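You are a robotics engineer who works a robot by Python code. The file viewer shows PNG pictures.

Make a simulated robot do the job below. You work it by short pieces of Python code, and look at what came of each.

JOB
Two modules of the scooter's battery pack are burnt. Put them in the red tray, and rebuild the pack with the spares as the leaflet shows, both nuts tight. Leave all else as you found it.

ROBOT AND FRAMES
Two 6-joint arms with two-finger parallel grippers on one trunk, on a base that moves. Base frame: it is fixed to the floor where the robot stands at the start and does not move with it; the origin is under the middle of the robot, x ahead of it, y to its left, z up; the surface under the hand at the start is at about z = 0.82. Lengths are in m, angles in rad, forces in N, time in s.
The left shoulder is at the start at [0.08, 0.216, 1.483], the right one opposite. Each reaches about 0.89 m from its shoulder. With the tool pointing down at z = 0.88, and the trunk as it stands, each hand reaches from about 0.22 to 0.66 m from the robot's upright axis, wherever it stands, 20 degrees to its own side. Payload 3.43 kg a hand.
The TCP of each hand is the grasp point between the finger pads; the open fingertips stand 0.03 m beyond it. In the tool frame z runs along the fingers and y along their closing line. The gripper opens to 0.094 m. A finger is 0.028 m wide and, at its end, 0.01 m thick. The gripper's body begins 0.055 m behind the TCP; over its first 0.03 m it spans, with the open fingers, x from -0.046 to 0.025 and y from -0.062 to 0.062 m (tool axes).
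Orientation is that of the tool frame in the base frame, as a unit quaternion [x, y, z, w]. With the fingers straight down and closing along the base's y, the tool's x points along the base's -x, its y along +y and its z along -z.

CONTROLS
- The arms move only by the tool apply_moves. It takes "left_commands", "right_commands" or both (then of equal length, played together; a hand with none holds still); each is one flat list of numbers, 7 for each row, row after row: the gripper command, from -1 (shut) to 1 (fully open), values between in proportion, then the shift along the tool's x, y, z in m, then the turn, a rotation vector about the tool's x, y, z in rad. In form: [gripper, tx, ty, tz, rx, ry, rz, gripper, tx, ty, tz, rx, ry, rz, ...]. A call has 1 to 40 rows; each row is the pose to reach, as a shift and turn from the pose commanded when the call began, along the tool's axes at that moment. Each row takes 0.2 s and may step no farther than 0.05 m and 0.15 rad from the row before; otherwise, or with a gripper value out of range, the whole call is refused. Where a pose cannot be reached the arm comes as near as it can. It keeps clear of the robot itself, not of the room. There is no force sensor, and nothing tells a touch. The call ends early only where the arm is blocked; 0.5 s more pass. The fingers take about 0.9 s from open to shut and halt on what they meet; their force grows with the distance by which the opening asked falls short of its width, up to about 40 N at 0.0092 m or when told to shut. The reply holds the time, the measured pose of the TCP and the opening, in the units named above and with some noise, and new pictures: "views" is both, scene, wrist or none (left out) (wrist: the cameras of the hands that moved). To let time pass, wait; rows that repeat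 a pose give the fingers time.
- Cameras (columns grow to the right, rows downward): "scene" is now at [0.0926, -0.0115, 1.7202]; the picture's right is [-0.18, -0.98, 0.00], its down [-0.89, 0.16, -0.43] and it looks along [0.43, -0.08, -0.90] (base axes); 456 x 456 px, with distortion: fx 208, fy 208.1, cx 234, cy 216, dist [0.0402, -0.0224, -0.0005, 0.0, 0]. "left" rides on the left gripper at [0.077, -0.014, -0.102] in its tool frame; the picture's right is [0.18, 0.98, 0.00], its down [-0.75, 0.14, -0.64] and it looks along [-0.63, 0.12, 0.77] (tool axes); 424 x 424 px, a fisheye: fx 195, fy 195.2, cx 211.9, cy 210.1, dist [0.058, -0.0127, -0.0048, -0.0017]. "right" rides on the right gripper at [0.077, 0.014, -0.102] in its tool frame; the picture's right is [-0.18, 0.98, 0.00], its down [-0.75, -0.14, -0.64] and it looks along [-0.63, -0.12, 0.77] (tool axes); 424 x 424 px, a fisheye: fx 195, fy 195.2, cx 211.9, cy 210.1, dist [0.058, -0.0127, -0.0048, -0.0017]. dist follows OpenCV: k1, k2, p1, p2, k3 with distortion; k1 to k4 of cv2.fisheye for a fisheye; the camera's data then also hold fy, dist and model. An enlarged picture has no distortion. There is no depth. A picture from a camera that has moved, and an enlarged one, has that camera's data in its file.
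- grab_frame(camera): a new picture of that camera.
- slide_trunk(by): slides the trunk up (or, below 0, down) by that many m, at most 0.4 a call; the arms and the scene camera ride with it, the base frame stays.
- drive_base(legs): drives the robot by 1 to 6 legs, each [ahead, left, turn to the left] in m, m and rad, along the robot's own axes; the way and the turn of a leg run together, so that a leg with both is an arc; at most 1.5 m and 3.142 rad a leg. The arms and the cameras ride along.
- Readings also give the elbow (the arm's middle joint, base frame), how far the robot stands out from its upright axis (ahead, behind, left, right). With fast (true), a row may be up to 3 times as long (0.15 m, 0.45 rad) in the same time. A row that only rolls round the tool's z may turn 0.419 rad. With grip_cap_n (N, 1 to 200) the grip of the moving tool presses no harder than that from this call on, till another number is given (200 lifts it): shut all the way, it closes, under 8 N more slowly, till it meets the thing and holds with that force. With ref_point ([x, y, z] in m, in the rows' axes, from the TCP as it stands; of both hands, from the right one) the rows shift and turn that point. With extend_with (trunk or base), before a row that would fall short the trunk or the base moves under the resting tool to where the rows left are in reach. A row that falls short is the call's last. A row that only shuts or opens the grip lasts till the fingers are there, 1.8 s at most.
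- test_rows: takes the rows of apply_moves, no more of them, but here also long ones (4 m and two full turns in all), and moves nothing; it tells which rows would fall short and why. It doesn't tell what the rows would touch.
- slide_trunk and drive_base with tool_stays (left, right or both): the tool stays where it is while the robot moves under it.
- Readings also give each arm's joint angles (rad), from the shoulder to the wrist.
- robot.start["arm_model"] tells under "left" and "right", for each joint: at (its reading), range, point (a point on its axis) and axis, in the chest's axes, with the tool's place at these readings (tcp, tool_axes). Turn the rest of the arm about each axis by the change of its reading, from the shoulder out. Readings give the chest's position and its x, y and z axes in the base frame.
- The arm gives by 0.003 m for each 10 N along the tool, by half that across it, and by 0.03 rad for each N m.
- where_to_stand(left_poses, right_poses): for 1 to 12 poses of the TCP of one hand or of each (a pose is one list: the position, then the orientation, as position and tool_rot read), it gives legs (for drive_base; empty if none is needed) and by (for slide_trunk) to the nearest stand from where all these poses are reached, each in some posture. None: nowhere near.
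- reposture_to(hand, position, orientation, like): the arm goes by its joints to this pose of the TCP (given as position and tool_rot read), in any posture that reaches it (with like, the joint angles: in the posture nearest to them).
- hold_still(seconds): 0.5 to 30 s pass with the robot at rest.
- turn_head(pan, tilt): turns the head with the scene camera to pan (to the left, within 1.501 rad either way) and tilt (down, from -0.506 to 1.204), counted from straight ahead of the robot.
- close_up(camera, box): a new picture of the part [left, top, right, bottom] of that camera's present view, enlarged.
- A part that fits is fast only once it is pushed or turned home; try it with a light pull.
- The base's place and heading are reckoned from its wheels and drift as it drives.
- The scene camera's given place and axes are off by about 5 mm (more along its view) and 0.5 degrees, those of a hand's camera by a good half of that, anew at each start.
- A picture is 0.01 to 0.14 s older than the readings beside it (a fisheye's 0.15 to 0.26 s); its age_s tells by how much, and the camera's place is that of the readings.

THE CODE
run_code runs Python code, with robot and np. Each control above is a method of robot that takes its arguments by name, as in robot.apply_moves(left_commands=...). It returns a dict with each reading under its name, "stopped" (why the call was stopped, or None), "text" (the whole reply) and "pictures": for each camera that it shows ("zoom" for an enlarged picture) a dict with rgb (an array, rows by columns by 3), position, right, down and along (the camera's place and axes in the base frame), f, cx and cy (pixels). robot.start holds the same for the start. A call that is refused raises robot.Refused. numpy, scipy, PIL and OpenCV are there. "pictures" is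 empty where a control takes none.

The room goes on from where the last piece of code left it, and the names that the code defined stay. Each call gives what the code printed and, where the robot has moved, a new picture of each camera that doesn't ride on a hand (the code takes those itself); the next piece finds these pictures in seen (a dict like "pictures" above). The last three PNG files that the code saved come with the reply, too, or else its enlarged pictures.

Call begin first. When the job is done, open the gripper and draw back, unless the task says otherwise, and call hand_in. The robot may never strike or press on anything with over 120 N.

Request:
begin()

```text
The code runs in /workdir/runs/start0.
clock: 0.0
left_position: [0.5576, 0.3057, 1.0561]
left_tool_rot: [-0.001, 1.0, -0.001, 0.0]
left_grip_width: 0.0941
left_joint angles: [0.187, 0.421, 0.0, 1.566, 0.0, -1.986, -0.187]
left_elbow: [0.2596, 0.2474, 1.1657]
right_position: [0.5656, -0.2064, 1.0568]
right_tool_rot: [-0.001, 1.0, 0.0, 0.0]
right_grip_width: 0.094
right_joint angles: [-0.021, 0.415, 0.0, 1.574, 0.0, -1.99, 0.021]
right_elbow: [0.2589, -0.2112, 1.1655]
trunk travel left (down, up): [-0.814, 0.026]
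robot x, y, heading: [-0.0007, -0.0008, 0.0]
stands out: [0.612, 0.332, 0.368, 0.304]
chest position: [-0.0007, 0.0, 1.4828]
chest axes: [[1.0, 0.0, -0.0003], [0.0, 1.0, 0.0], [0.0003, 0.0, 1.0]]
head pan, tilt: [-0.183, 1.121]
at 0 s; pictures: scene
```

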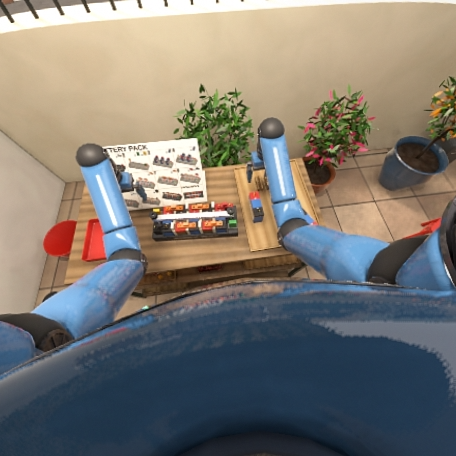

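```python
from PIL import Image
def sv(p,name):
    Image.fromarray(p['rgb']).save(name)
r=robot.close_up(camera='scene',box=[95,130,215,250]); sv(r['pictures']['zoom'],'a.png'); print(r['text'])
r=robot.close_up(camera='scene',box=[145,170,245,270]); sv(r['pictures']['zoom'],'b.png')
r=robot.close_up(camera='scene',box=[220,150,330,260]); sv(r['pictures']['zoom'],'c.png')
print(robot.start.keys()); print(robot.start['arm_model'])
```

```text
3.82 times; it has an f, cx and cy of its own
dict_keys(['stopped', 'text', 'clock', 'left_position', 'left_tool_rot', 'left_grip_width', 'left_joint angles', 'left_elbow', 'right_position', 'right_tool_rot', 'right_grip_width', 'right_joint angles', 'right_elbow', 'trunk travel left (down, up)', 'robot x, y, heading', 'stands out', 'chest position', 'chest axes', 'head pan, tilt', 'pictures', 'arm_model'])
{'left': {'at': [0.18692, 0.42062, 0.0, 1.56591, 0.0, -1.98653, -0.18692], 'range': [[-1.8675, 1.8675], [-1.15192, 2.16421], [0.0, 0.0], [0.03491, 2.56563], [-2.86234, 2.86234], [-2.00713, 2.00713], [-3.00197, 3.00197]], 'point': [[0.0796, 0.2156, 0.1021], [0.0796, 0.2156, 0.0002], [0.1232, 0.2238, -0.099], [0.2583, 0.2494, -0.3154], [0.3643, 0.2694, -0.3082], [0.5584, 0.3061, -0.221], [0.5584, 0.3062, -0.291]], 'axis': [[-0.0003, 0.0, 1.0], [0.1858, -0.9826, 0.0], [0.0, 0.0, 0.0], [0.1858, -0.9826, 0.0], [-0.8988, -0.17, -0.4041], [0.1859, -0.9826, 0.0], [-0.0003, -0.0001, 1.0]], 'slides': [False, False, False, False, False, False, False], 'tcp': [0.5585, 0.3062, -0.426], 'tool_axes': [[-1.0, 0.0, -0.0003], [0.0, 1.0, 0.0001], [0.0003, 0.0001, -1.0]]}, 'right': {'at': [-0.02025, 0.41539, 0.0, 1.57411, 0.0, -1.9895, 0.02007], 'range': [[-1.8675, 1.8675], [-1.15192, 2.16421], [0.0, 0.0], [0.03491, 2.56563], [-2.86234, 2.86234], [-2.00713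, 2.00713], [-3.00197, 3.00197]], 'point': [[0.0796, -0.2157, 0.1021], [0.0796, -0.2157, 0.0002], [0.1235, -0.2148, -0.0992], [0.2598, -0.212, -0.3164], [0.3676, -0.2098, -0.3089], [0.5649, -0.2058, -0.221], [0.5649, -0.2059, -0.291]], 'axis': [[0.0003, 0.0, -1.0], [0.0202, -0.9998, 0.0], [0.0, 0.0, 0.0], [0.0202, -0.9998, 0.0], [0.9133, 0.0185, 0.4069], [0.0202, -0.9998, 0.0001], [0.0002, -0.0001, -1.0]], 'slides': [False, False, False, False, False, False, False], 'tcp': [0.5649, -0.2059, -0.426], 'tool_axes': [[-1.0, 0.0, -0.0002], [0.0, 1.0, -0.0001], [0.0002, -0.0001, -1.0]]}}
at 0 s; pictures: a.png, b.png, c.png
```

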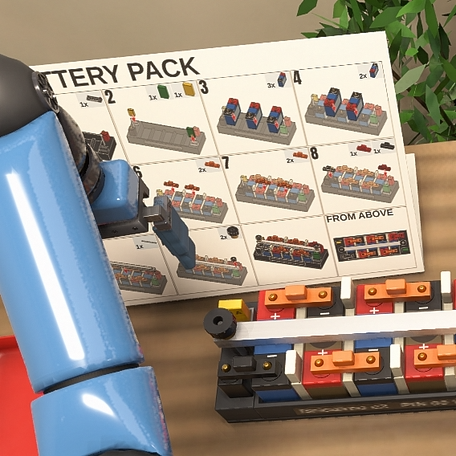

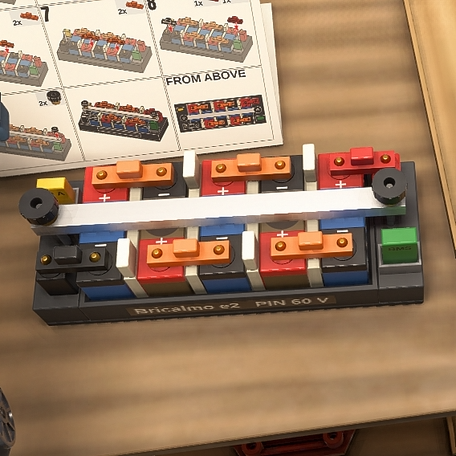

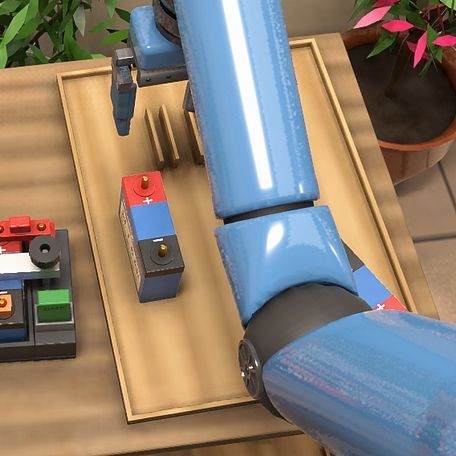

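```python
r=robot.grab_frame(camera='left'); sv(r['pictures']['left'],'a.png'); print(r['text']); print({k:(v if k!='rgb' else v.shape) for k,v in r['pictures']['left'].items()})
r=robot.grab_frame(camera='right'); sv(r['pictures']['right'],'b.png')
print({k:(v if k!='rgb' else v.shape) for k,v in robot.start['pictures']['scene'].items()})
```

```text
taken
{'position': array([0.4817, 0.2911, 1.1581]), 'right': array([-0.1837,  0.983 , -0.0019]), 'down': array([0.7536, 0.1421, 0.6418]), 'along': array([ 0.6311,  0.1165, -0.7669]), 'f': 195.0, 'cx': 211.9, 'cy': 210.1, 'fy': 195.2, 'dist': array([ 0.058 , -0.0127, -0.0048, -0.0017]), 'model': 'fisheye', 'age_s': 0.187, 'rgb': (424, 424, 3)}
{'position': array([ 0.0926, -0.0115,  1.7202]), 'right': array([-1.818e-01, -9.833e-01,  1.000e-04]), 'down': array([-0.8855,  0.1637, -0.4348]), 'along': array([ 0.4275, -0.0791, -0.9005]), 'f': 208.0, 'cx': 234.0, 'cy': 216.0, 'fy': 208.1, 'dist': array([ 0.0402, -0.0224, -0.0005,  0.    ,  0.    ]), 'model': 'radial', 'age_s': 0.049, 'rgb': (456, 456, 3)}
at 0 s; pictures: a.png, b.png
```

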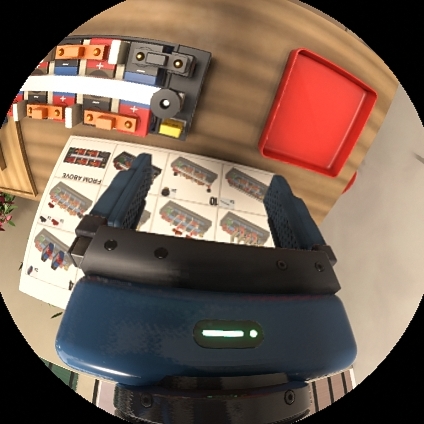

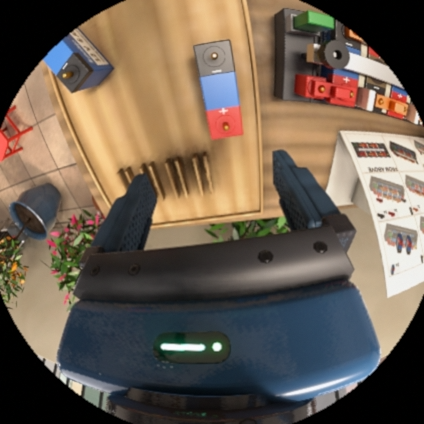

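```python
import cv2
from scipy.spatial.transform import Rotation as Rot
np.set_printoptions(precision=4,suppress=True,linewidth=160)
def ray(p,u,v):
    m=p.get('model'); fy=p.get('fy',p['f'])
    K=np.array([[p['f'],0,p['cx']],[0,fy,p['cy']],[0,0,1.]])
    pt=np.array([[[u,v]]],float)
    if m=='fisheye': x,y=cv2.fisheye.undistortPoints(pt,K,np.array(p['dist'],float))[0,0]
    elif m=='radial': x,y=cv2.undistortPoints(pt,K,np.array(p['dist'],float))[0,0]
    else: x,y=(u-p['cx'])/p['f'],(v-p['cy'])/fy
    d=x*np.array(p['right'])+y*np.array(p['down'])+np.array(p['along'])
    return np.array(p['position']),d/np.linalg.norm(d)
def onz(p,u,v,z):
    o,d=ray(p,u,v); return o+d*(z-o[2])/d[2]
def proj(p,P):
    P=np.atleast_2d(np.array(P,float))-p['position']
    c=np.stack([P@p['right'],P@p['down'],P@p['along']],1)
    m=p.get('model'); fy=p.get('fy',p['f'])
    K=np.array([[p['f'],0,p['cx']],[0,fy,p['cy']],[0,0,1.]])
    if m=='fisheye': o=cv2.fisheye.projectPoints(c[:,None,:],np.zeros(3),np.zeros(3),K,np.array(p['dist'],float))[0][:,0]
    elif m=='radial': o=cv2.projectPoints(c,np.zeros(3),np.zeros(3),K,np.array(p['dist'],float))[0][:,0]
    else: o=np.stack([c[:,0]/c[:,2]*p['f']+p['cx'],c[:,1]/c[:,2]*fy+p['cy']],1)
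    return o
def tri(obs):
    A=np.zeros((3,3));b=np.zeros(3);L=[]
    for p,u,v in obs:
        o,d=ray(p,u,v);M=np.eye(3)-np.outer(d,d);A+=M;b+=M@o;L.append((o,M))
    X=np.linalg.solve(A,b)
    return X,[round(float(np.linalg.norm(M@(X-o))),4) for o,M in L]
S=dict(robot.start)
def upd(r):
    for k,v in r.items():
        if k not in('pictures','text'): S[k]=v
    if r.get('stopped'): print('STOPPED',r['stopped'])
    return r
def meas(h): return np.array(S[h+'_position']),Rot.from_quat(S[h+'_tool_rot'])
R0=Rot.from_quat([0,1,0,0])
def RY(yaw=0,pitch=0,roll=0):
    # yaw about base z (deg), then tilts about base y / base x
    return Rot.from_euler('x',roll,degrees=True)*Rot.from_euler('y',pitch,degrees=True)*Rot.from_euler('z',yaw,degrees=True)*R0
CMD={'left':[np.array([0.5578,0.3062,1.0566]),R0],'right':[np.array([0.5645,-0.2059,1.0566]),R0]}
G={'left':1.,'right':1.}
def gw(w): return float(np.clip(w/0.094*2-1,-1,1))
def mkrows(h,wps,step=0.04,astep=0.13):
    p0,Rr=CMD[h]; pc,Rc,g=p0,Rr,G[h]; rows=[]
    for (p,R,gg) in wps:
        p=pc if p is None else np.array(p,float); R=Rc if R is None else R; gg=g if gg is None else gg
        dv=(Rc.inv()*R).as_rotvec()
        a=astep if np.linalg.norm(dv[:2])>1e-4 or np.linalg.norm(p-pc)>1e-5 else max(astep,0.3)
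        n=max(1,int(np.ceil(max(np.linalg.norm(p-pc)/step,np.linalg.norm(dv)/a)-1e-6)))
        for i in range(1,n+1):
            pi=pc+(p-pc)*i/n; Ri=Rc*Rot.from_rotvec(dv*i/n)
            rows.append((pi,Ri,gg))
        pc,Rc,g=p,R,gg
    return rows
def flat(h,rows):
    p0,Rr=CMD[h]; out=[]
    for pi,Ri,g in rows:
        out+= [float(g)]+[float(x) for x in Rr.inv().apply(pi-p0)]+[float(x) for x in (Rr.inv()*Ri).as_rotvec()]
    return out
def rep(h):
    p,R=meas(h)
    print(h,'pos',p,'err(mm)',np.round((p-CMD[h][0])*1000,1),'rerr',np.round((R*CMD[h][1].inv()).as_rotvec(),3),'w',S[h+'_grip_width'],'t',S['clock'])
def path(h,wps,step=0.04,astep=0.13,cap=None,quiet=False):
    rows=mkrows(h,wps,step,astep)
    while rows:
        k=1
        while k<min(40,len(rows)) and (CMD[h][1].inv()*rows[k][1]).magnitude()<2.8: k+=1
        ch,rows=rows[:k],rows[k:]
        kw={h+'_commands':flat(h,ch)}
        if cap is not None: kw['grip_cap_n']=cap
        r=upd(robot.apply_moves(**kw))
        G[h]=ch[-1][2]
        if r.get('stopped'):
            print(r['text']); p,R=meas(h); CMD[h]=[p,R]; return r
        CMD[h]=[ch[-1][0],ch[-1][1]]
    if not quiet: rep(h)
    return r
def go(h,p=None,R=None,g=None,**kw): return path(h,[(p,R,g)],**kw)
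def rel(h,d,**kw): return go(h,CMD[h][0]+np.array(d,float),**kw)
def test(h,wps):
    rows=mkrows(h,wps,0.1,0.4)
    print(robot.test_rows(**{h+'_commands':flat(h,rows[:40])})['text'])
def grab(c,name=None):
    p=robot.grab_frame(camera=c)['pictures'][c]
    if name: sv(p,name)
    return p
def zoom(c,box,name=None):
    p=robot.close_up(camera=c,box=[int(b) for b in box])['pictures']['zoom']
    if name: sv(p,name)
    return p
sc=robot.start['pictures']['scene']
for n,(u,v) in dict(tl=(86,180),tr=(303,160),br=(320,226),bl=(66,285),tray=(95,240),packbl=(153,241),packbr=(238,236),wall=(66,181)).items(): print(n,onz(sc,u,v,0.82))
test('left',[([0.40,0.52,1.15],R0,1)])
```

```text
tl [0.8611 0.6227 0.82  ]
tr [ 0.7861 -0.5244  0.82  ]
br [ 0.3959 -0.476   0.82  ]
bl [0.3369 0.6406 0.82  ]
tray [0.5155 0.5456 0.82  ]
packbl [0.4631 0.292  0.82  ]
packbr [ 0.4164 -0.0901  0.82  ]
wall [0.8725 0.7215 0.82  ]
left hand would fall short: row 1, 2, 3 (row 1: joint 5 at its end (1 is at the shoulder); short by 0.076 m and 0.0 rad; no clear posture reaches the last pose from here; it does with the base -0.2 m ahead and 0.0 to the left; it does with the tool turned by [0.524, 0.0, 0.0] rad about the base axes; with extend_with the robot looks for a place from which the rows are in reach)
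at 0 s; pictures: scene
```

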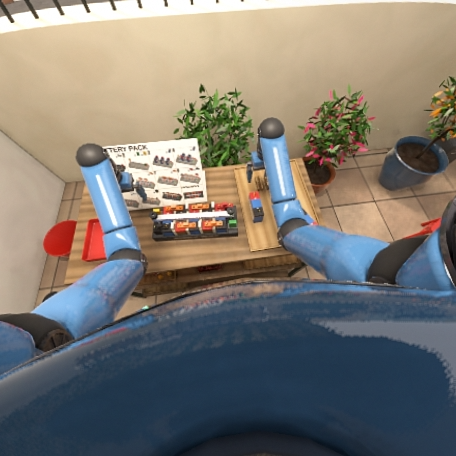

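```python
test('left',[([0.50,0.45,1.04],RY(20),1),([0.38,0.60,1.04],RY(40),1)])
test('right',[([0.50,-0.42,1.04],RY(-20),1),([0.38,-0.58,1.04],RY(-40),1)])
```

```text
every row is in reach
every row is in reach
at 0 s; pictures: scene
```

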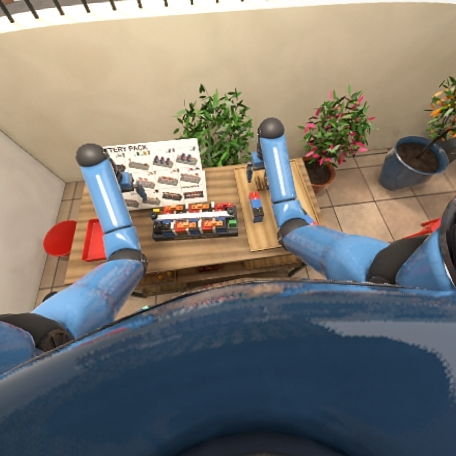

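```python
path('left',[([0.50,0.45,1.04],RY(20),1),([0.38,0.60,1.04],RY(40),1)])
path('right',[([0.50,-0.42,1.04],RY(-20),1),([0.38,-0.58,1.04],RY(-40),1)])
a=zoom('scene',[90,135,166,211],'a.png')
b=zoom('scene',[135,135,211,211],'b.png')
c=zoom('scene',[225,150,325,250],'c.png')
```

```text
left pos [0.3823 0.6012 1.0426] err(mm) [2.3 1.2 2.6] rerr [ 0.004 -0.001  0.002] w 0.0941 t 2.5
right pos [ 0.3805 -0.5794  1.0389] err(mm) [ 0.5  0.6 -1.1] rerr [ 0.002 -0.001  0.   ] w 0.094 t 5.2
at 5 s; pictures: scene, a.png, b.png, c.png
```

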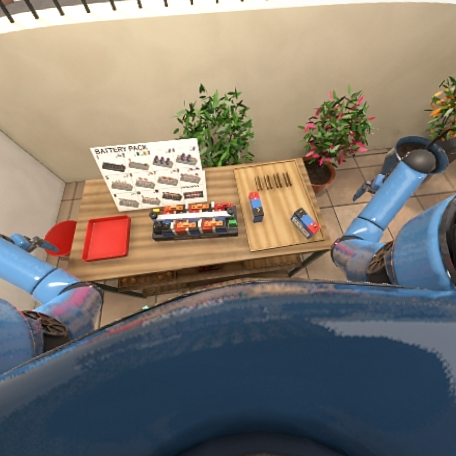

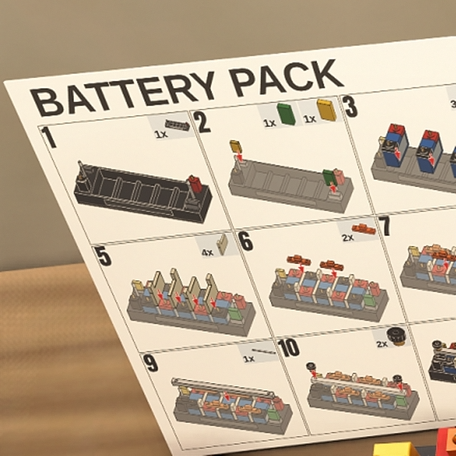

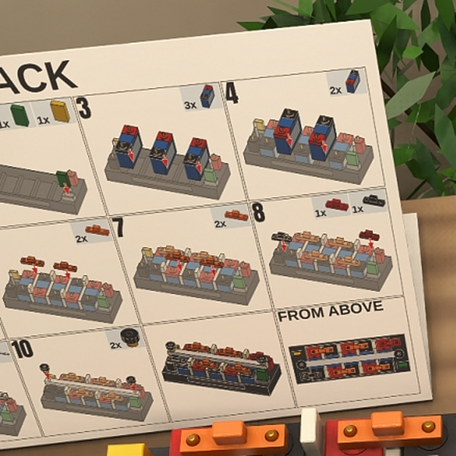

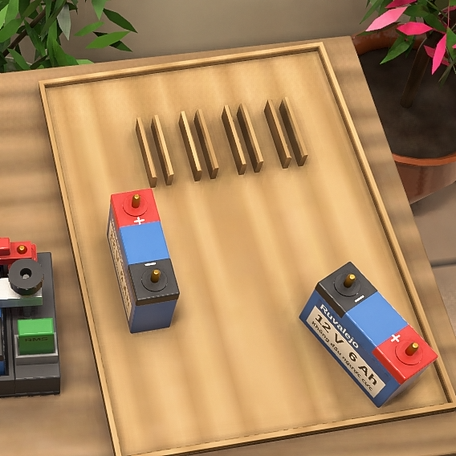

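```python
L0=dict(position=np.array([0.4817, 0.2911, 1.1581]),right=np.array([-0.1837,  0.983 , -0.0019]),down=np.array([0.7536, 0.1421, 0.6418]),along=np.array([ 0.6311,  0.1165, -0.7669]),f=195.,cx=211.9,cy=210.1,fy=195.2,dist=np.array([ 0.058 , -0.0127, -0.0048, -0.0017]),model='fisheye')
print(tri([(b,369,20),(L0,19,289)]))
print(tri([(b,431,399),(L0,74,136)]))
print(onz(b,431,399,0.82),onz(a,176,456,0.82))
print(onz(a,4,80,0.97))
s=zoom('scene',[148,180,244,276],'a.png')
s2=zoom('scene',[70,195,146,271],'b.png')
```

```text
(array([0.7715, 0.0191, 1.0829]), [0.0005, 0.0005])
(array([0.6264, 0.0271, 0.8103]), [0.0014, 0.0014])
[0.6223 0.0264 0.82  ] [0.6457 0.4458 0.82  ]
[0.9179 0.5191 0.97  ]
at 5 s; pictures: a.png, b.png
```

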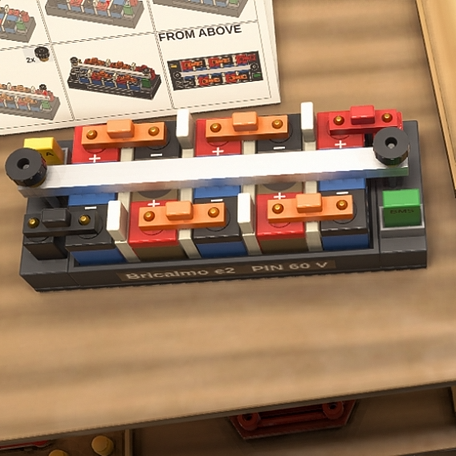

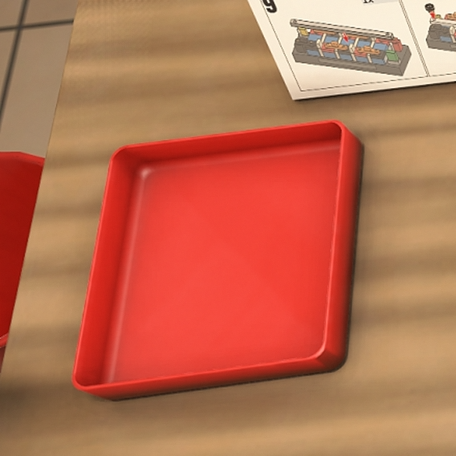

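```python
wp=[([0.48,0.45,1.06],RY(10,-25),1),([0.58,0.25,1.08],RY(0,-45),1)]
test('left',wp)
path('left',wp)
p=grab('left','a.png')
```

```text
every row is in reach
left pos [0.5807 0.2471 1.0806] err(mm) [ 0.7 -2.9  0.6] rerr [0.003 0.001 0.003] w 0.0941 t 8.2
at 8 s; pictures: scene, a.png
```

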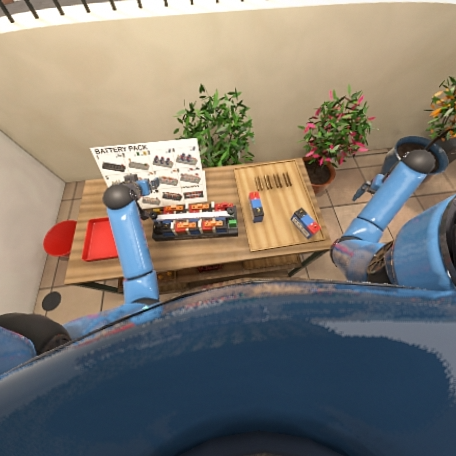

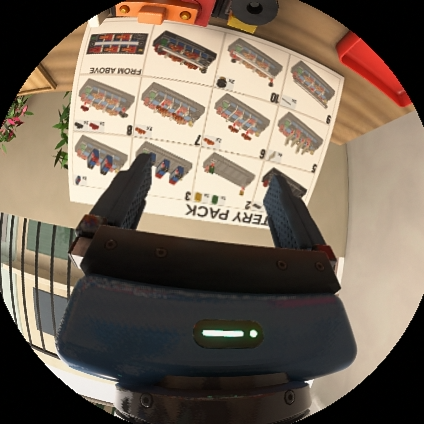

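```python
def zs(c,cs,half,name,flip=True,cols=2):
    ims=[];ps=[]
    for (u,v) in cs:
        p=zoom(c,[u-half,v-half,u+half,v+half]);ps.append(p)
        ims.append(p['rgb'][::-1,::-1] if flip else p['rgb'])
    while len(ims)%cols: ims.append(np.zeros_like(ims[0]))
    Image.fromarray(np.vstack([np.hstack(ims[i:i+cols]) for i in range(0,len(ims),cols)])).save(name)
    return ps
zs('left',[(285,185),(228,178),(165,165),(100,158)],40,'a.png')
zs('left',[(298,135),(242,118),(172,105),(105,105)],40,'b.png')
zs('left',[(312,82),(253,60),(184,50),(115,48)],42,'c.png')
```

```text
at 8 s; pictures: a.png, b.png, c.png
```

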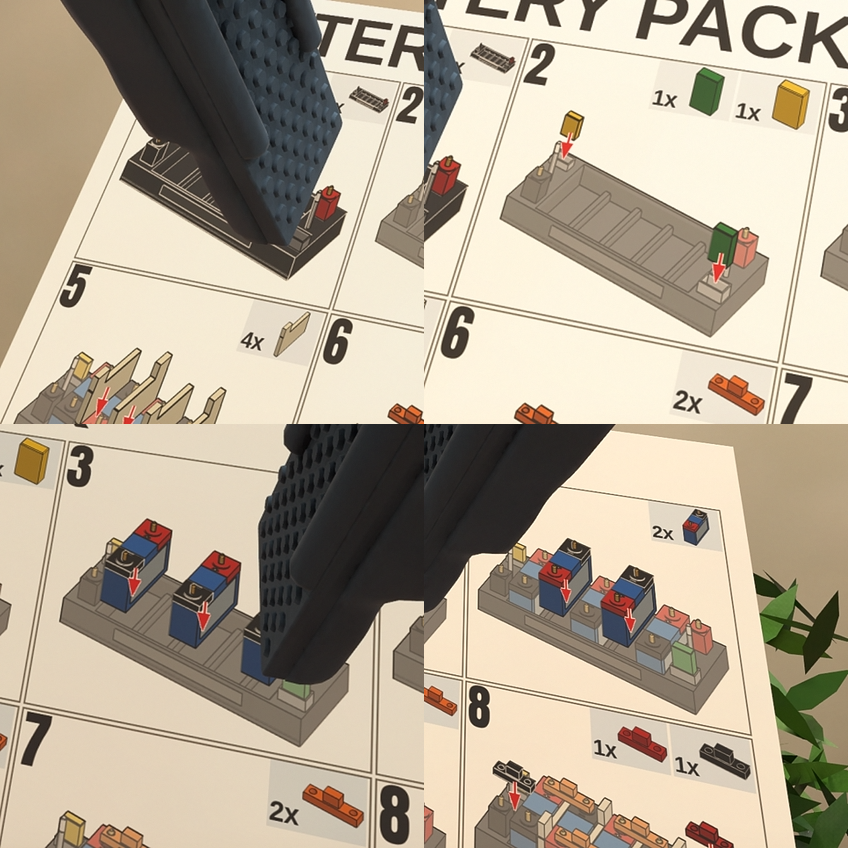

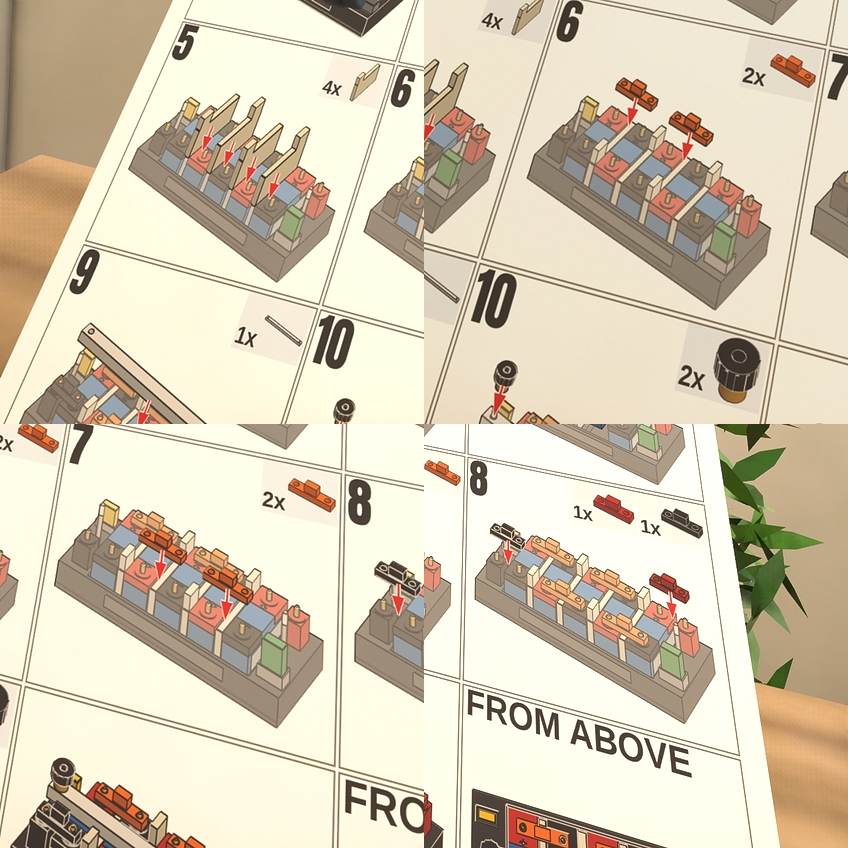

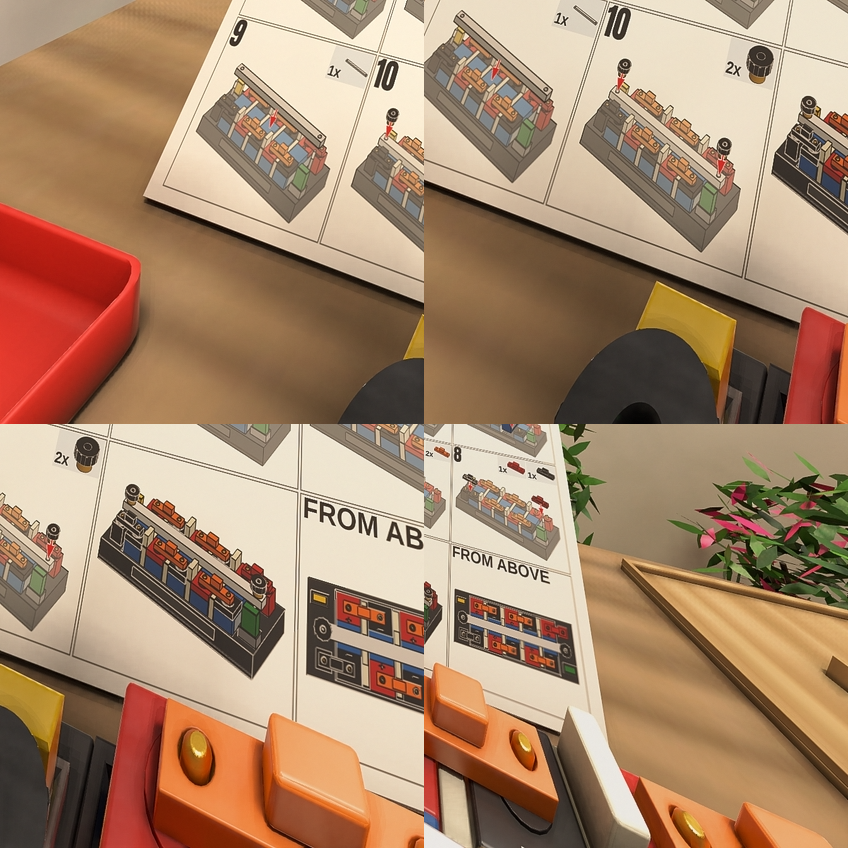

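```python
zs('left',[(115,45)],33,'c.png',cols=1)
path('left',[([0.55,0.20,1.04],RY(0,-10),1),([0.56,0.17,1.0],RY(0,0),1)])
p1=grab('left','a.png')
```

```text
left pos [0.5612 0.171  1.0009] err(mm) [1.2 1.  0.9] rerr [-0.004  0.     0.002] w 0.0941 t 10.2
at 10 s; pictures: scene, c.png, a.png
```

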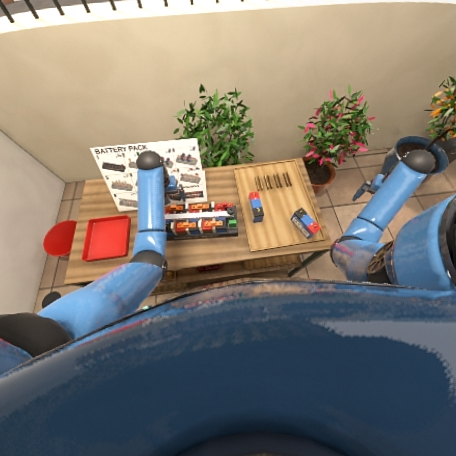

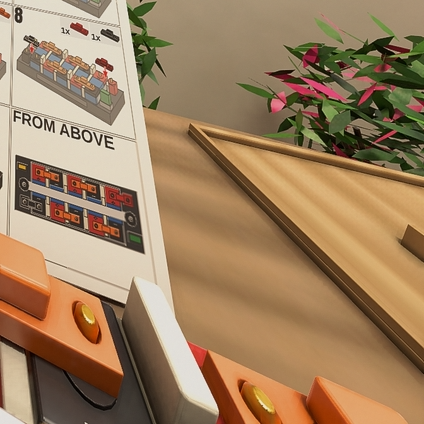

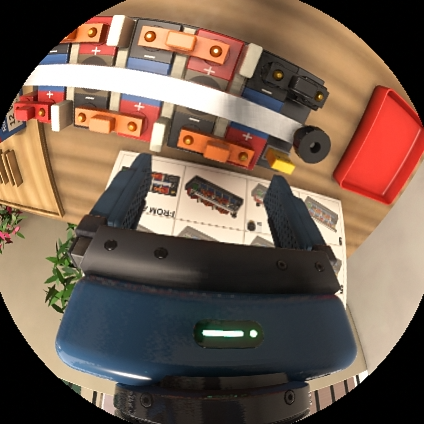

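```python
print('nutL',tri([(p1,313,147),(L0,166,103),(s,25,165)]))
print('stud m1+',tri([(p1,243,158),(L0,131,128),(s,91,134)]))
print('stud m2-',tri([(p1,187,141),(L0,91,122),(s,153,129)]))
print('stud m1-',tri([(p1,277,74),(L0,140,57),(s,83,219)]))
print('nutR',onz(s,392,145,0.95))
def ortho(p,z,xr,yr,res=0.0004,grid=0.01,lab=True):
    # top-down: up=+x, left=+y
    xs=np.arange(xr[1],xr[0],-res); ys=np.arange(yr[1],yr[0],-res)
    X,Y=np.meshgrid(xs,ys,indexing='ij')
    uv=proj(p,np.stack([X.ravel(),Y.ravel(),np.full(X.size,z)],1)).reshape(X.shape+(2,)).astype(np.float32)
    im=cv2.remap(np.ascontiguousarray(p['rgb']),uv[...,0],uv[...,1],cv2.INTER_CUBIC)
    if grid:
        ov=im.copy()
        for x in np.arange(np.ceil(xr[0]/grid),np.floor(xr[1]/grid)+1)*grid:
            r_=int(round((xr[1]-x)/res)); cv2.line(ov,(0,r_),(im.shape[1],r_),(0,255,255),1)
        for y in np.arange(np.ceil(yr[0]/grid),np.floor(yr[1]/grid)+1)*grid:
            c_=int(round((yr[1]-y)/res)); cv2.line(ov,(c_,0),(c_,im.shape[0]),(0,255,255),1)
        im=cv2.addWeighted(im,0.7,ov,0.3,0)
        if lab:
            k=1 if grid/res>=38 else 2
            for i in np.arange(np.ceil(xr[0]/grid),np.floor(xr[1]/grid)+1):
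                if i%k==0: cv2.putText(im,'%d'%round(i*grid*1000),(1,int(round((xr[1]-i*grid)/res))+4),0,0.38,(0,255,0),1)
            for i in np.arange(np.ceil(yr[0]/grid),np.floor(yr[1]/grid)+1):
                if i%k==0: cv2.putText(im,'%d'%round(i*grid*1000),(int(round((yr[1]-i*grid)/res))-11,10),0,0.38,(0,255,0),1)
    return im
def svi(im,n): Image.fromarray(im).save(n)
```

```text
nutL (array([0.5221, 0.2485, 0.9517]), [0.0021, 0.0023, 0.0039])
stud m1+ (array([0.564 , 0.1994, 0.9154]), [0.0028, 0.0006, 0.0027])
stud m2- (array([0.5575, 0.1408, 0.9165]), [0.0029, 0.0017, 0.0013])
stud m1- (array([0.4747, 0.2076, 0.9234]), [0.0019, 0.0016, 0.0029])
nutR [ 0.4854 -0.0704  0.95  ]
at 10 s; pictures: none, as the robot has not moved
```

```python
import time,os
print(os.cpu_count())
for i in range(5):
    r=robot.grab_frame(camera='left'); q=r['pictures']['left']; print(q['position'],q['along'],q['right'], [k for k in r if k not in('pictures','text')] if i==0 else '')
for i in range(5):
    r=upd(robot.hold_still(seconds=0.5)); print(r['left_position'],r['left_tool_rot'],r['left_joint angles'],r['chest position'],r['robot x, y, heading'])
z=zoom('left',[130,20,272,162]); print({k:v for k,v in z.items() if k!='rgb'})
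print(CMD['left'][0]+CMD['left'][1].apply([0.077,-0.014,-0.102]))
svi(ortho(p1,0.92,(0.42,0.60),(0.0,0.30),0.0003),'a.png')
```

```text
2
[0.484  0.1542 1.104 ] [ 0.6309  0.1168 -0.767 ] [-0.1842  0.9829 -0.0018] ['stopped', 'taken']
[0.484  0.1542 1.104 ] [ 0.6309  0.1168 -0.767 ] [-0.1842  0.9829 -0.0018] 
[0.484  0.1542 1.104 ] [ 0.6309  0.1168 -0.767 ] [-0.1842  0.9829 -0.0018] 
[0.484  0.1542 1.104 ] [ 0.6309  0.1168 -0.767 ] [-0.1842  0.9829 -0.0018] 
[0.484  0.1542 1.104 ] [ 0.6309  0.1168 -0.767 ] [-0.1842  0.9829 -0.0018] 
[0.5615, 0.1709, 1.0007] [-0.001, 1.0, -0.002, 0.0] [-0.093, 0.372, 0.0, 1.464, 0.002, -1.836, 0.094] [-0.0004, -0.0004, 1.4828] [-0.0007, -0.0008, 0.0]
[0.5613, 0.171, 1.0004] [-0.001, 1.0, -0.002, 0.0] [-0.093, 0.372, 0.0, 1.464, 0.002, -1.834, 0.094] [-0.0007, -0.0002, 1.4828] [-0.0007, -0.0008, 0.0]
[0.5613, 0.1711, 1.0005] [-0.001, 1.0, -0.002, 0.0] [-0.093, 0.372, 0.0, 1.464, 0.002, -1.834, 0.094] [-0.0009, -0.0001, 1.4828] [-0.0007, -0.0008, 0.0]
[0.5613, 0.1711, 1.0006] [-0.001, 1.0, -0.002, 0.0] [-0.093, 0.372, 0.0, 1.464, 0.002, -1.834, 0.094] [-0.0008, -0.0001, 1.4828] [-0.0007, -0.0008, 0.0]
[0.5613, 0.171, 1.0005] [-0.001, 1.0, -0.002, 0.0] [-0.093, 0.372, 0.0, 1.464, 0.002, -1.834, 0.094] [-0.0008, -0.0001, 1.4828] [-0.0007, -0.0008, 0.0]
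{'position': array([0.4841, 0.1543, 1.1035]), 'right': array([-0.184 ,  0.9829, -0.0026]), 'down': array([0.7531, 0.1426, 0.6422]), 'along': array([ 0.6317,  0.1162, -0.7665]), 'f': 340.1, 'cx': 244.5, 'cy': 509.1, 'age_s': 0.195}
[0.483 0.156 1.102]
at 13 s; pictures: scene, a.png
```

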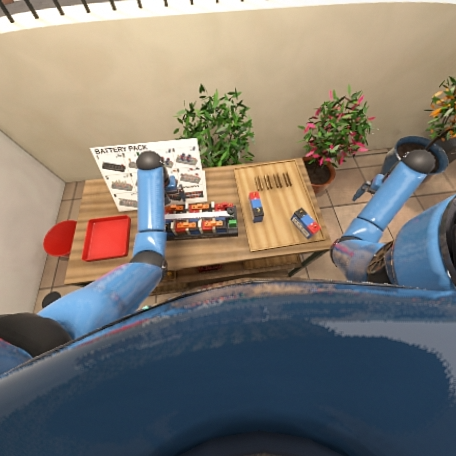

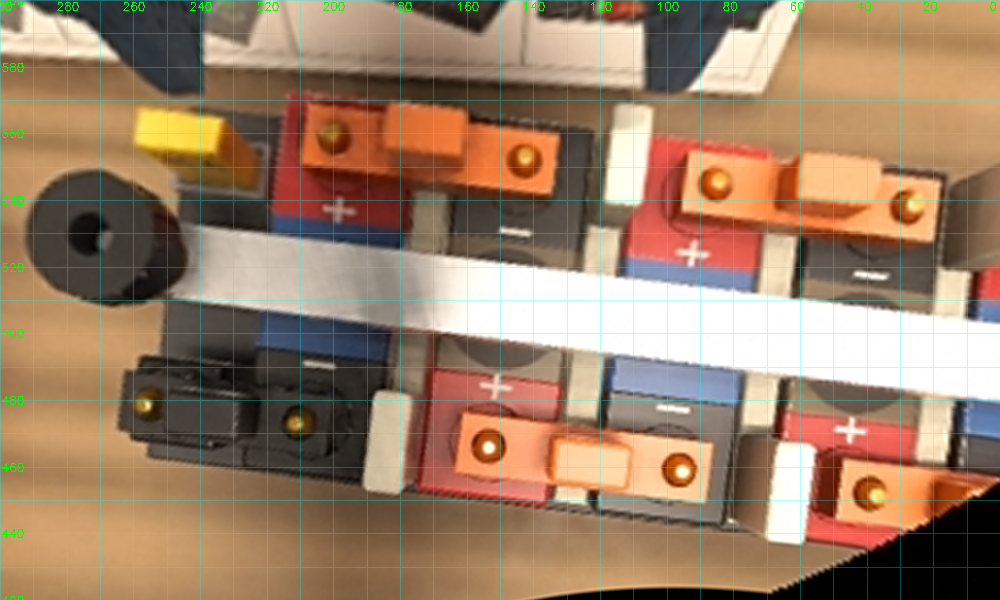

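```python
YAW=-6.6
def frame(yaw,o):
    c,s_=np.cos(np.radians(yaw)),np.sin(np.radians(yaw))
    return np.array(o,float),np.array([c,s_,0]),np.array([-s_,c,0])
O,U,V=frame(YAW,[0.5045,0.0865,0])
def W(u,v,z): return O+U*u+V*v+np.array([0,0,z])
def look(c,P,half=40,name=None,base=None):
    base=base or grab(c)
    u,v=proj(base,P)[0]
    u=np.clip(u,half,424-half); v=np.clip(v,half,424-half)
    return zoom(c,[u-half,v-half,u+half,v+half],name)
def visible(p,P):
    u,v=proj(p,P)[0]
    return (u-212)**2+(v-210)**2<215**2 and 8<v<215 and 8<u<416 and not (v>145 and (u<160 or u>260))
marks=[]
for i in range(5):
    v=(2-i)*0.058; sg=1 if i%2==0 else -1
    marks.append(W(sg*0.0225,v,0.905)); marks.append(W(-sg*0.0225,v,0.905))
DATA={'left':[],'right':[]}
def collect(h,pts):
    upd(robot.hold_still(seconds=0.5))
    f=grab(h); zz={}
    for i,P in enumerate(pts):
        if visible(f,P): zz[i]=look(h,P,36,base=f)
    DATA[h].append(dict(f=f,z=zz,tcp=meas(h),cmd=list(CMD[h]),j=S[h+'_joint angles']))
    pt,Rt=meas(h)
    print(len(DATA[h])-1,sorted(zz),'cam in tool',Rt.inv().apply(f['position']-pt),Rt.inv().apply(f['along']))
t0=time.time()
collect('left',marks)
go('left',[0.56,0.17,1.03]); 
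for (x,y,z,yaw,pit) in [(0.56,0.10,1.03,0,0),(0.52,0.20,1.02,60,0),(0.50,0.22,1.02,90,0),(0.50,0.08,1.02,90,0)]:
    go('left',[x,y,z],RY(yaw,pit)); collect('left',marks)
print(time.time()-t0)
svi(np.hstack([d['f']['rgb'] for d in DATA['left'][1:3]]),'a.png');svi(np.hstack([d['f']['rgb'] for d in DATA['left'][3:5]]),'b.png')
```

```text
0 [0, 1, 2, 3, 4, 5, 6, 7, 8] cam in tool [ 0.0772 -0.017  -0.1029] [-0.6319  0.118   0.766 ]
left pos [0.5597 0.1695 1.0298] err(mm) [-0.3 -0.5 -0.2] rerr [-0.004 -0.002  0.002] w 0.0941 t 13.9
left pos [0.5591 0.1011 1.0302] err(mm) [-0.9  1.1  0.2] rerr [-0.004  0.     0.002] w 0.0941 t 14.9
1 [0, 1, 2, 3, 4, 5, 6, 7, 8, 9] cam in tool [ 0.0781 -0.0161 -0.1015] [-0.6308  0.1198  0.7666]
left pos [0.5215 0.2001 1.0185] err(mm) [ 1.5  0.1 -1.5] rerr [0.001 0.003 0.   ] w 0.0941 t 17.6
2 [0, 1, 2, 3, 4, 5] cam in tool [ 0.0786 -0.0151 -0.1026] [-0.631   0.1172  0.7669]
left pos [0.5002 0.2202 1.021 ] err(mm) [0.2 0.2 1. ] rerr [-0.003  0.     0.006] w 0.0941 t 19.6
3 [0, 1, 2, 3, 4, 5] cam in tool [ 0.0784 -0.0143 -0.1008] [-0.6302  0.1175  0.7675]
left pos [0.4993 0.0805 1.0203] err(mm) [-0.7  0.5  0.3] rerr [0.001 0.001 0.003] w 0.0941 t 21.4
4 [0, 2, 3, 4, 5, 6, 7, 8, 9] cam in tool [ 0.0776 -0.0155 -0.1022] [-0.6299  0.1165  0.7679]
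55.62028789520264
at 22 s; pictures: scene, a.png, b.png
```

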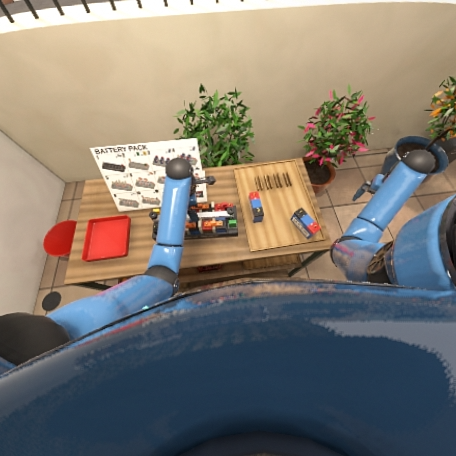

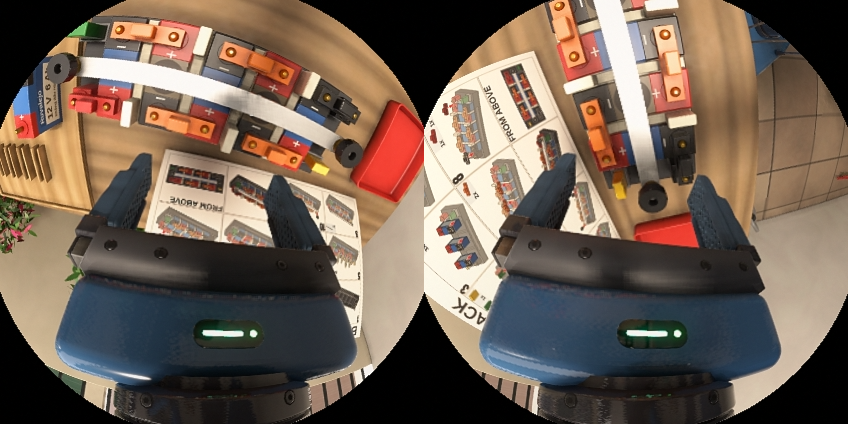

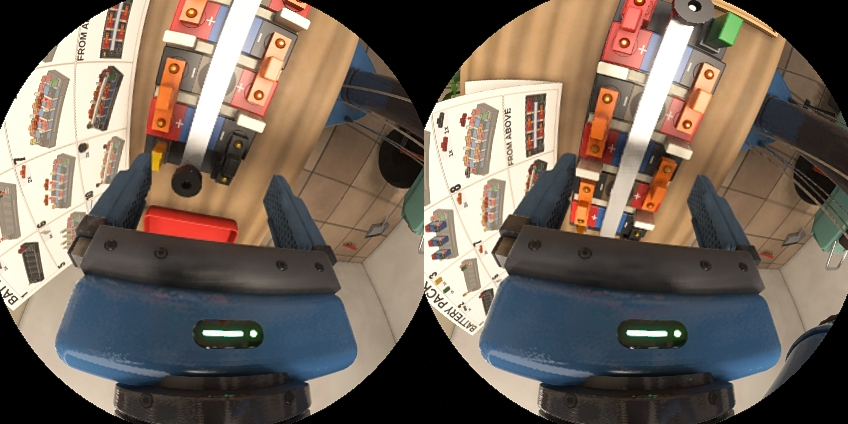

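```python
for (x,y,z,yaw,pit,rol) in [(0.54,0.14,1.02,30,0,0),(0.53,0.12,1.02,-45,0,0),(0.51,0.05,1.02,-90,0,0),(0.50,0.13,1.02,-90,0,0),(0.50,0.12,1.03,-20,-25,0),(0.57,0.16,1.0,0,12,0),(0.55,0.20,1.02,0,0,15)]:
    wp=[([x,y,z],RY(yaw,pit,rol),None)]
    go('left',[x,y,z],RY(yaw,pit,rol)); collect('left',marks)
svi(np.hstack([d['f']['rgb'] for d in DATA['left'][7:9]]),'a.png');svi(np.hstack([d['f']['rgb'] for d in DATA['left'][9:11]]),'b.png')
```

```text
left pos [0.5394 0.1395 1.0195] err(mm) [-0.6 -0.5 -0.5] rerr [ 0.001 -0.004  0.002] w 0.0941 t 24.2
5 [0, 2, 3, 4, 5, 6, 7, 8] cam in tool [ 0.0753 -0.0148 -0.1021] [-0.6312  0.1192  0.7664]
left pos [0.5311 0.1203 1.0189] err(mm) [ 1.1  0.3 -1.1] rerr [ 0.  0. -0.] w 0.0941 t 27.3
6 [0, 1, 2, 3, 4, 5] cam in tool [ 0.0764 -0.0162 -0.1024] [-0.6321  0.1189  0.7657]
left pos [0.5107 0.0497 1.0195] err(mm) [ 0.7 -0.3 -0.5] rerr [-0.001  0.001 -0.004] w 0.0941 t 29.6
7 [0, 2, 3, 4, 5, 6, 7, 8, 9] cam in tool [ 0.0771 -0.0143 -0.1013] [-0.6307  0.1197  0.7667]
left pos [0.5009 0.1292 1.0187] err(mm) [ 0.9 -0.8 -1.3] rerr [-0.001  0.001 -0.   ] w 0.0941 t 31.0
8 [0, 1, 2, 3, 4, 5, 6, 7] cam in tool [ 0.0758 -0.0148 -0.1025] [-0.6311  0.1209  0.7662]
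left pos [0.5001 0.1202 1.0305] err(mm) [0.1 0.2 0.5] rerr [ 0.001 -0.     0.001] w 0.0941 t 33.9
9 [0, 1, 2, 3, 4, 5, 6, 7, 8, 9] cam in tool [ 0.0751 -0.0151 -0.1007] [-0.6288  0.1186  0.7685]
left pos [0.5715 0.1602 0.9996] err(mm) [ 1.5  0.2 -0.4] rerr [0.    0.005 0.   ] w 0.0941 t 36.1
10 [0, 1, 2, 3, 4, 5, 6, 7, 8, 9] cam in tool [ 0.0768 -0.015  -0.1017] [-0.6316  0.1165  0.7665]
left pos [0.55   0.1998 1.0206] err(mm) [ 0.  -0.2  0.6] rerr [-0.005 -0.004  0.001] w 0.0941 t 37.5
11 [0, 1, 2, 3, 4, 5, 7] cam in tool [ 0.0763 -0.0139 -0.102 ] [-0.6297  0.1191  0.7676]
at 38 s; pictures: scene, a.png, b.png
```

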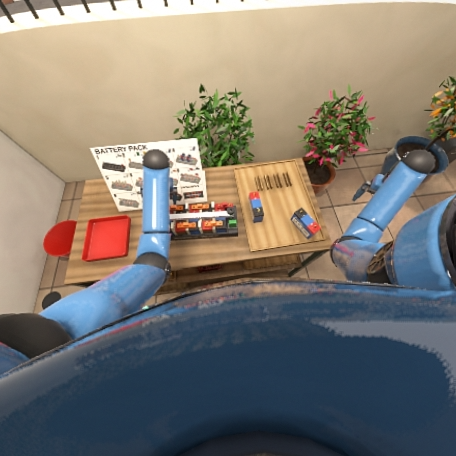

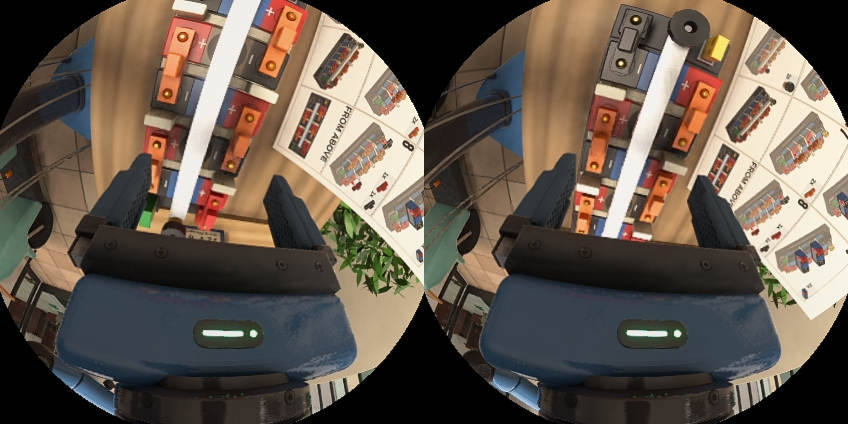

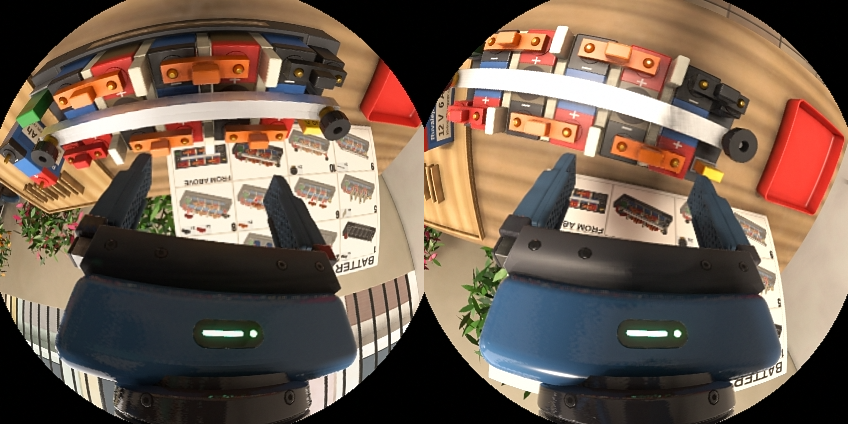

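```python
path('left',[([0.52,0.35,1.04],RY(10),1),([0.42,0.52,1.04],RY(30),1)])
path('right',[([0.50,-0.42,1.04],RY(-20),1),([0.55,-0.20,1.04],RY(0),1)])
for (x,y,z,yaw,pit,rol) in [(0.55,-0.02,1.02,0,0,0),(0.55,0.05,1.02,0,0,0),(0.52,0.06,1.02,45,0,0),(0.50,0.07,1.02,90,0,0),(0.49,0.0,1.01,90,0,0),(0.53,0.0,1.02,-30,0,0),(0.51,-0.03,1.02,-90,0,0),(0.49,0.04,1.02,-90,0,0),(0.49,0.02,1.03,-10,-25,0),(0.55,0.02,1.0,10,12,0)]:
    go('right',[x,y,z],RY(yaw,pit,rol),quiet=True); collect('right',marks)
svi(np.hstack([d['f']['rgb'] for d in DATA['right'][0:2]]),'a.png');svi(np.hstack([d['f']['rgb'] for d in DATA['right'][6:9]]),'b.png')
```

```text
left pos [0.4192 0.5186 1.0393] err(mm) [-0.8 -1.4 -0.7] rerr [-0.001  0.002  0.005] w 0.0941 t 40.4
right pos [ 0.5521 -0.1997  1.0407] err(mm) [2.1 0.3 0.7] rerr [-0.002 -0.    -0.   ] w 0.094 t 43.3
0 [0, 1, 2, 3, 4, 5, 6, 7, 8, 9] cam in tool [ 0.0785  0.0135 -0.1002] [-0.6301 -0.1202  0.7672]
1 [0, 1, 2, 3, 4, 5, 6, 7, 8, 9] cam in tool [ 0.0781  0.0147 -0.0992] [-0.629  -0.1211  0.7679]
2 [3, 4, 5, 6, 7, 8, 9] cam in tool [ 0.0769  0.0149 -0.0989] [-0.6304 -0.1197  0.7669]
3 [2, 3, 4, 5, 6, 7, 8, 9] cam in tool [ 0.0777  0.0156 -0.1003] [-0.6305 -0.1192  0.7669]
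4 [4, 5, 6, 7, 8, 9] cam in tool [ 0.0775  0.0153 -0.1035] [-0.6306 -0.1175  0.7672]
5 [0, 2, 3, 4, 5, 6, 7, 8, 9] cam in tool [ 0.077   0.015  -0.0999] [-0.6301 -0.1183  0.7673]
6 [4, 5, 6, 7, 8, 9] cam in tool [ 0.0783  0.0146 -0.1005] [-0.6327 -0.1183  0.7654]
7 [2, 3, 4, 5, 6, 7, 8, 9] cam in tool [ 0.0767  0.0135 -0.0998] [-0.6316 -0.1171  0.7664]
8 [0, 1, 2, 3, 4, 5, 6, 7, 8, 9] cam in tool [ 0.0777  0.0137 -0.1006] [-0.6324 -0.1164  0.7658]
9 [1, 2, 5, 6, 7, 8, 9] cam in tool [ 0.0778  0.0143 -0.0995] [-0.6306 -0.1169  0.7673]
at 67 s; pictures: scene, a.png, b.png
```

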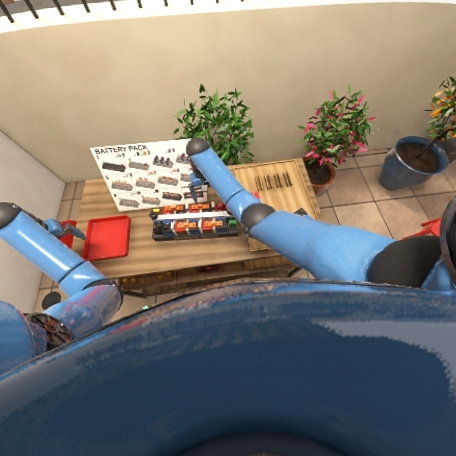

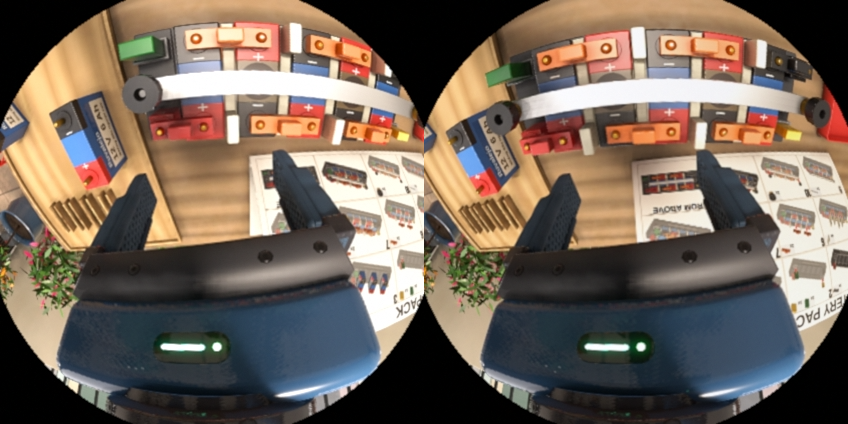

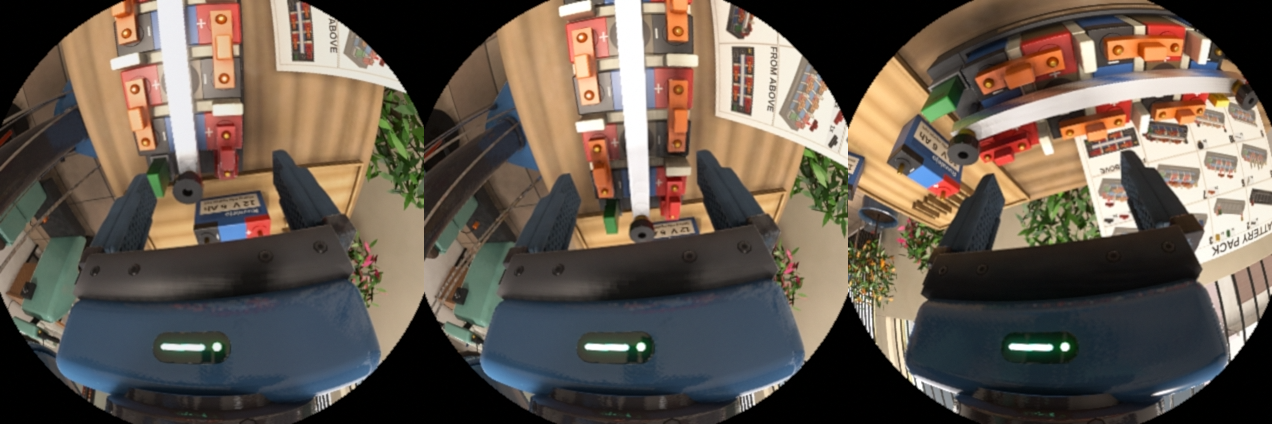

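```python
def patch(p,C,ax_r,ax_d,w,h,res):
    # plane patch centred at C, columns along ax_r, rows along ax_d
    nw,nh=int(round(w/res)),int(round(h/res))
    a=(np.arange(nw)-(nw-1)/2)*res; b=(np.arange(nh)-(nh-1)/2)*res
    A,B=np.meshgrid(a,b)
    P=np.array(C)+A.ravel()[:,None]*np.array(ax_r)+B.ravel()[:,None]*np.array(ax_d)
    uv=proj(p,P).reshape(nh,nw,2).astype(np.float32)
    return cv2.remap(np.ascontiguousarray(p['rgb']),uv[...,0],uv[...,1],cv2.INTER_CUBIC)
for h,n in(('left','a.png'),('right','b.png')):
    rows=[]
    for d in DATA[h]:
        rows.append(np.hstack([patch(d['z'][i],marks[i],-V,-U,0.03,0.024,0.0003) if i in d['z'] else np.zeros((80,100,3),np.uint8) for i in range(10)]))
    svi(np.vstack(rows),n)
```

```text
at 67 s; pictures: a.png, b.png
```

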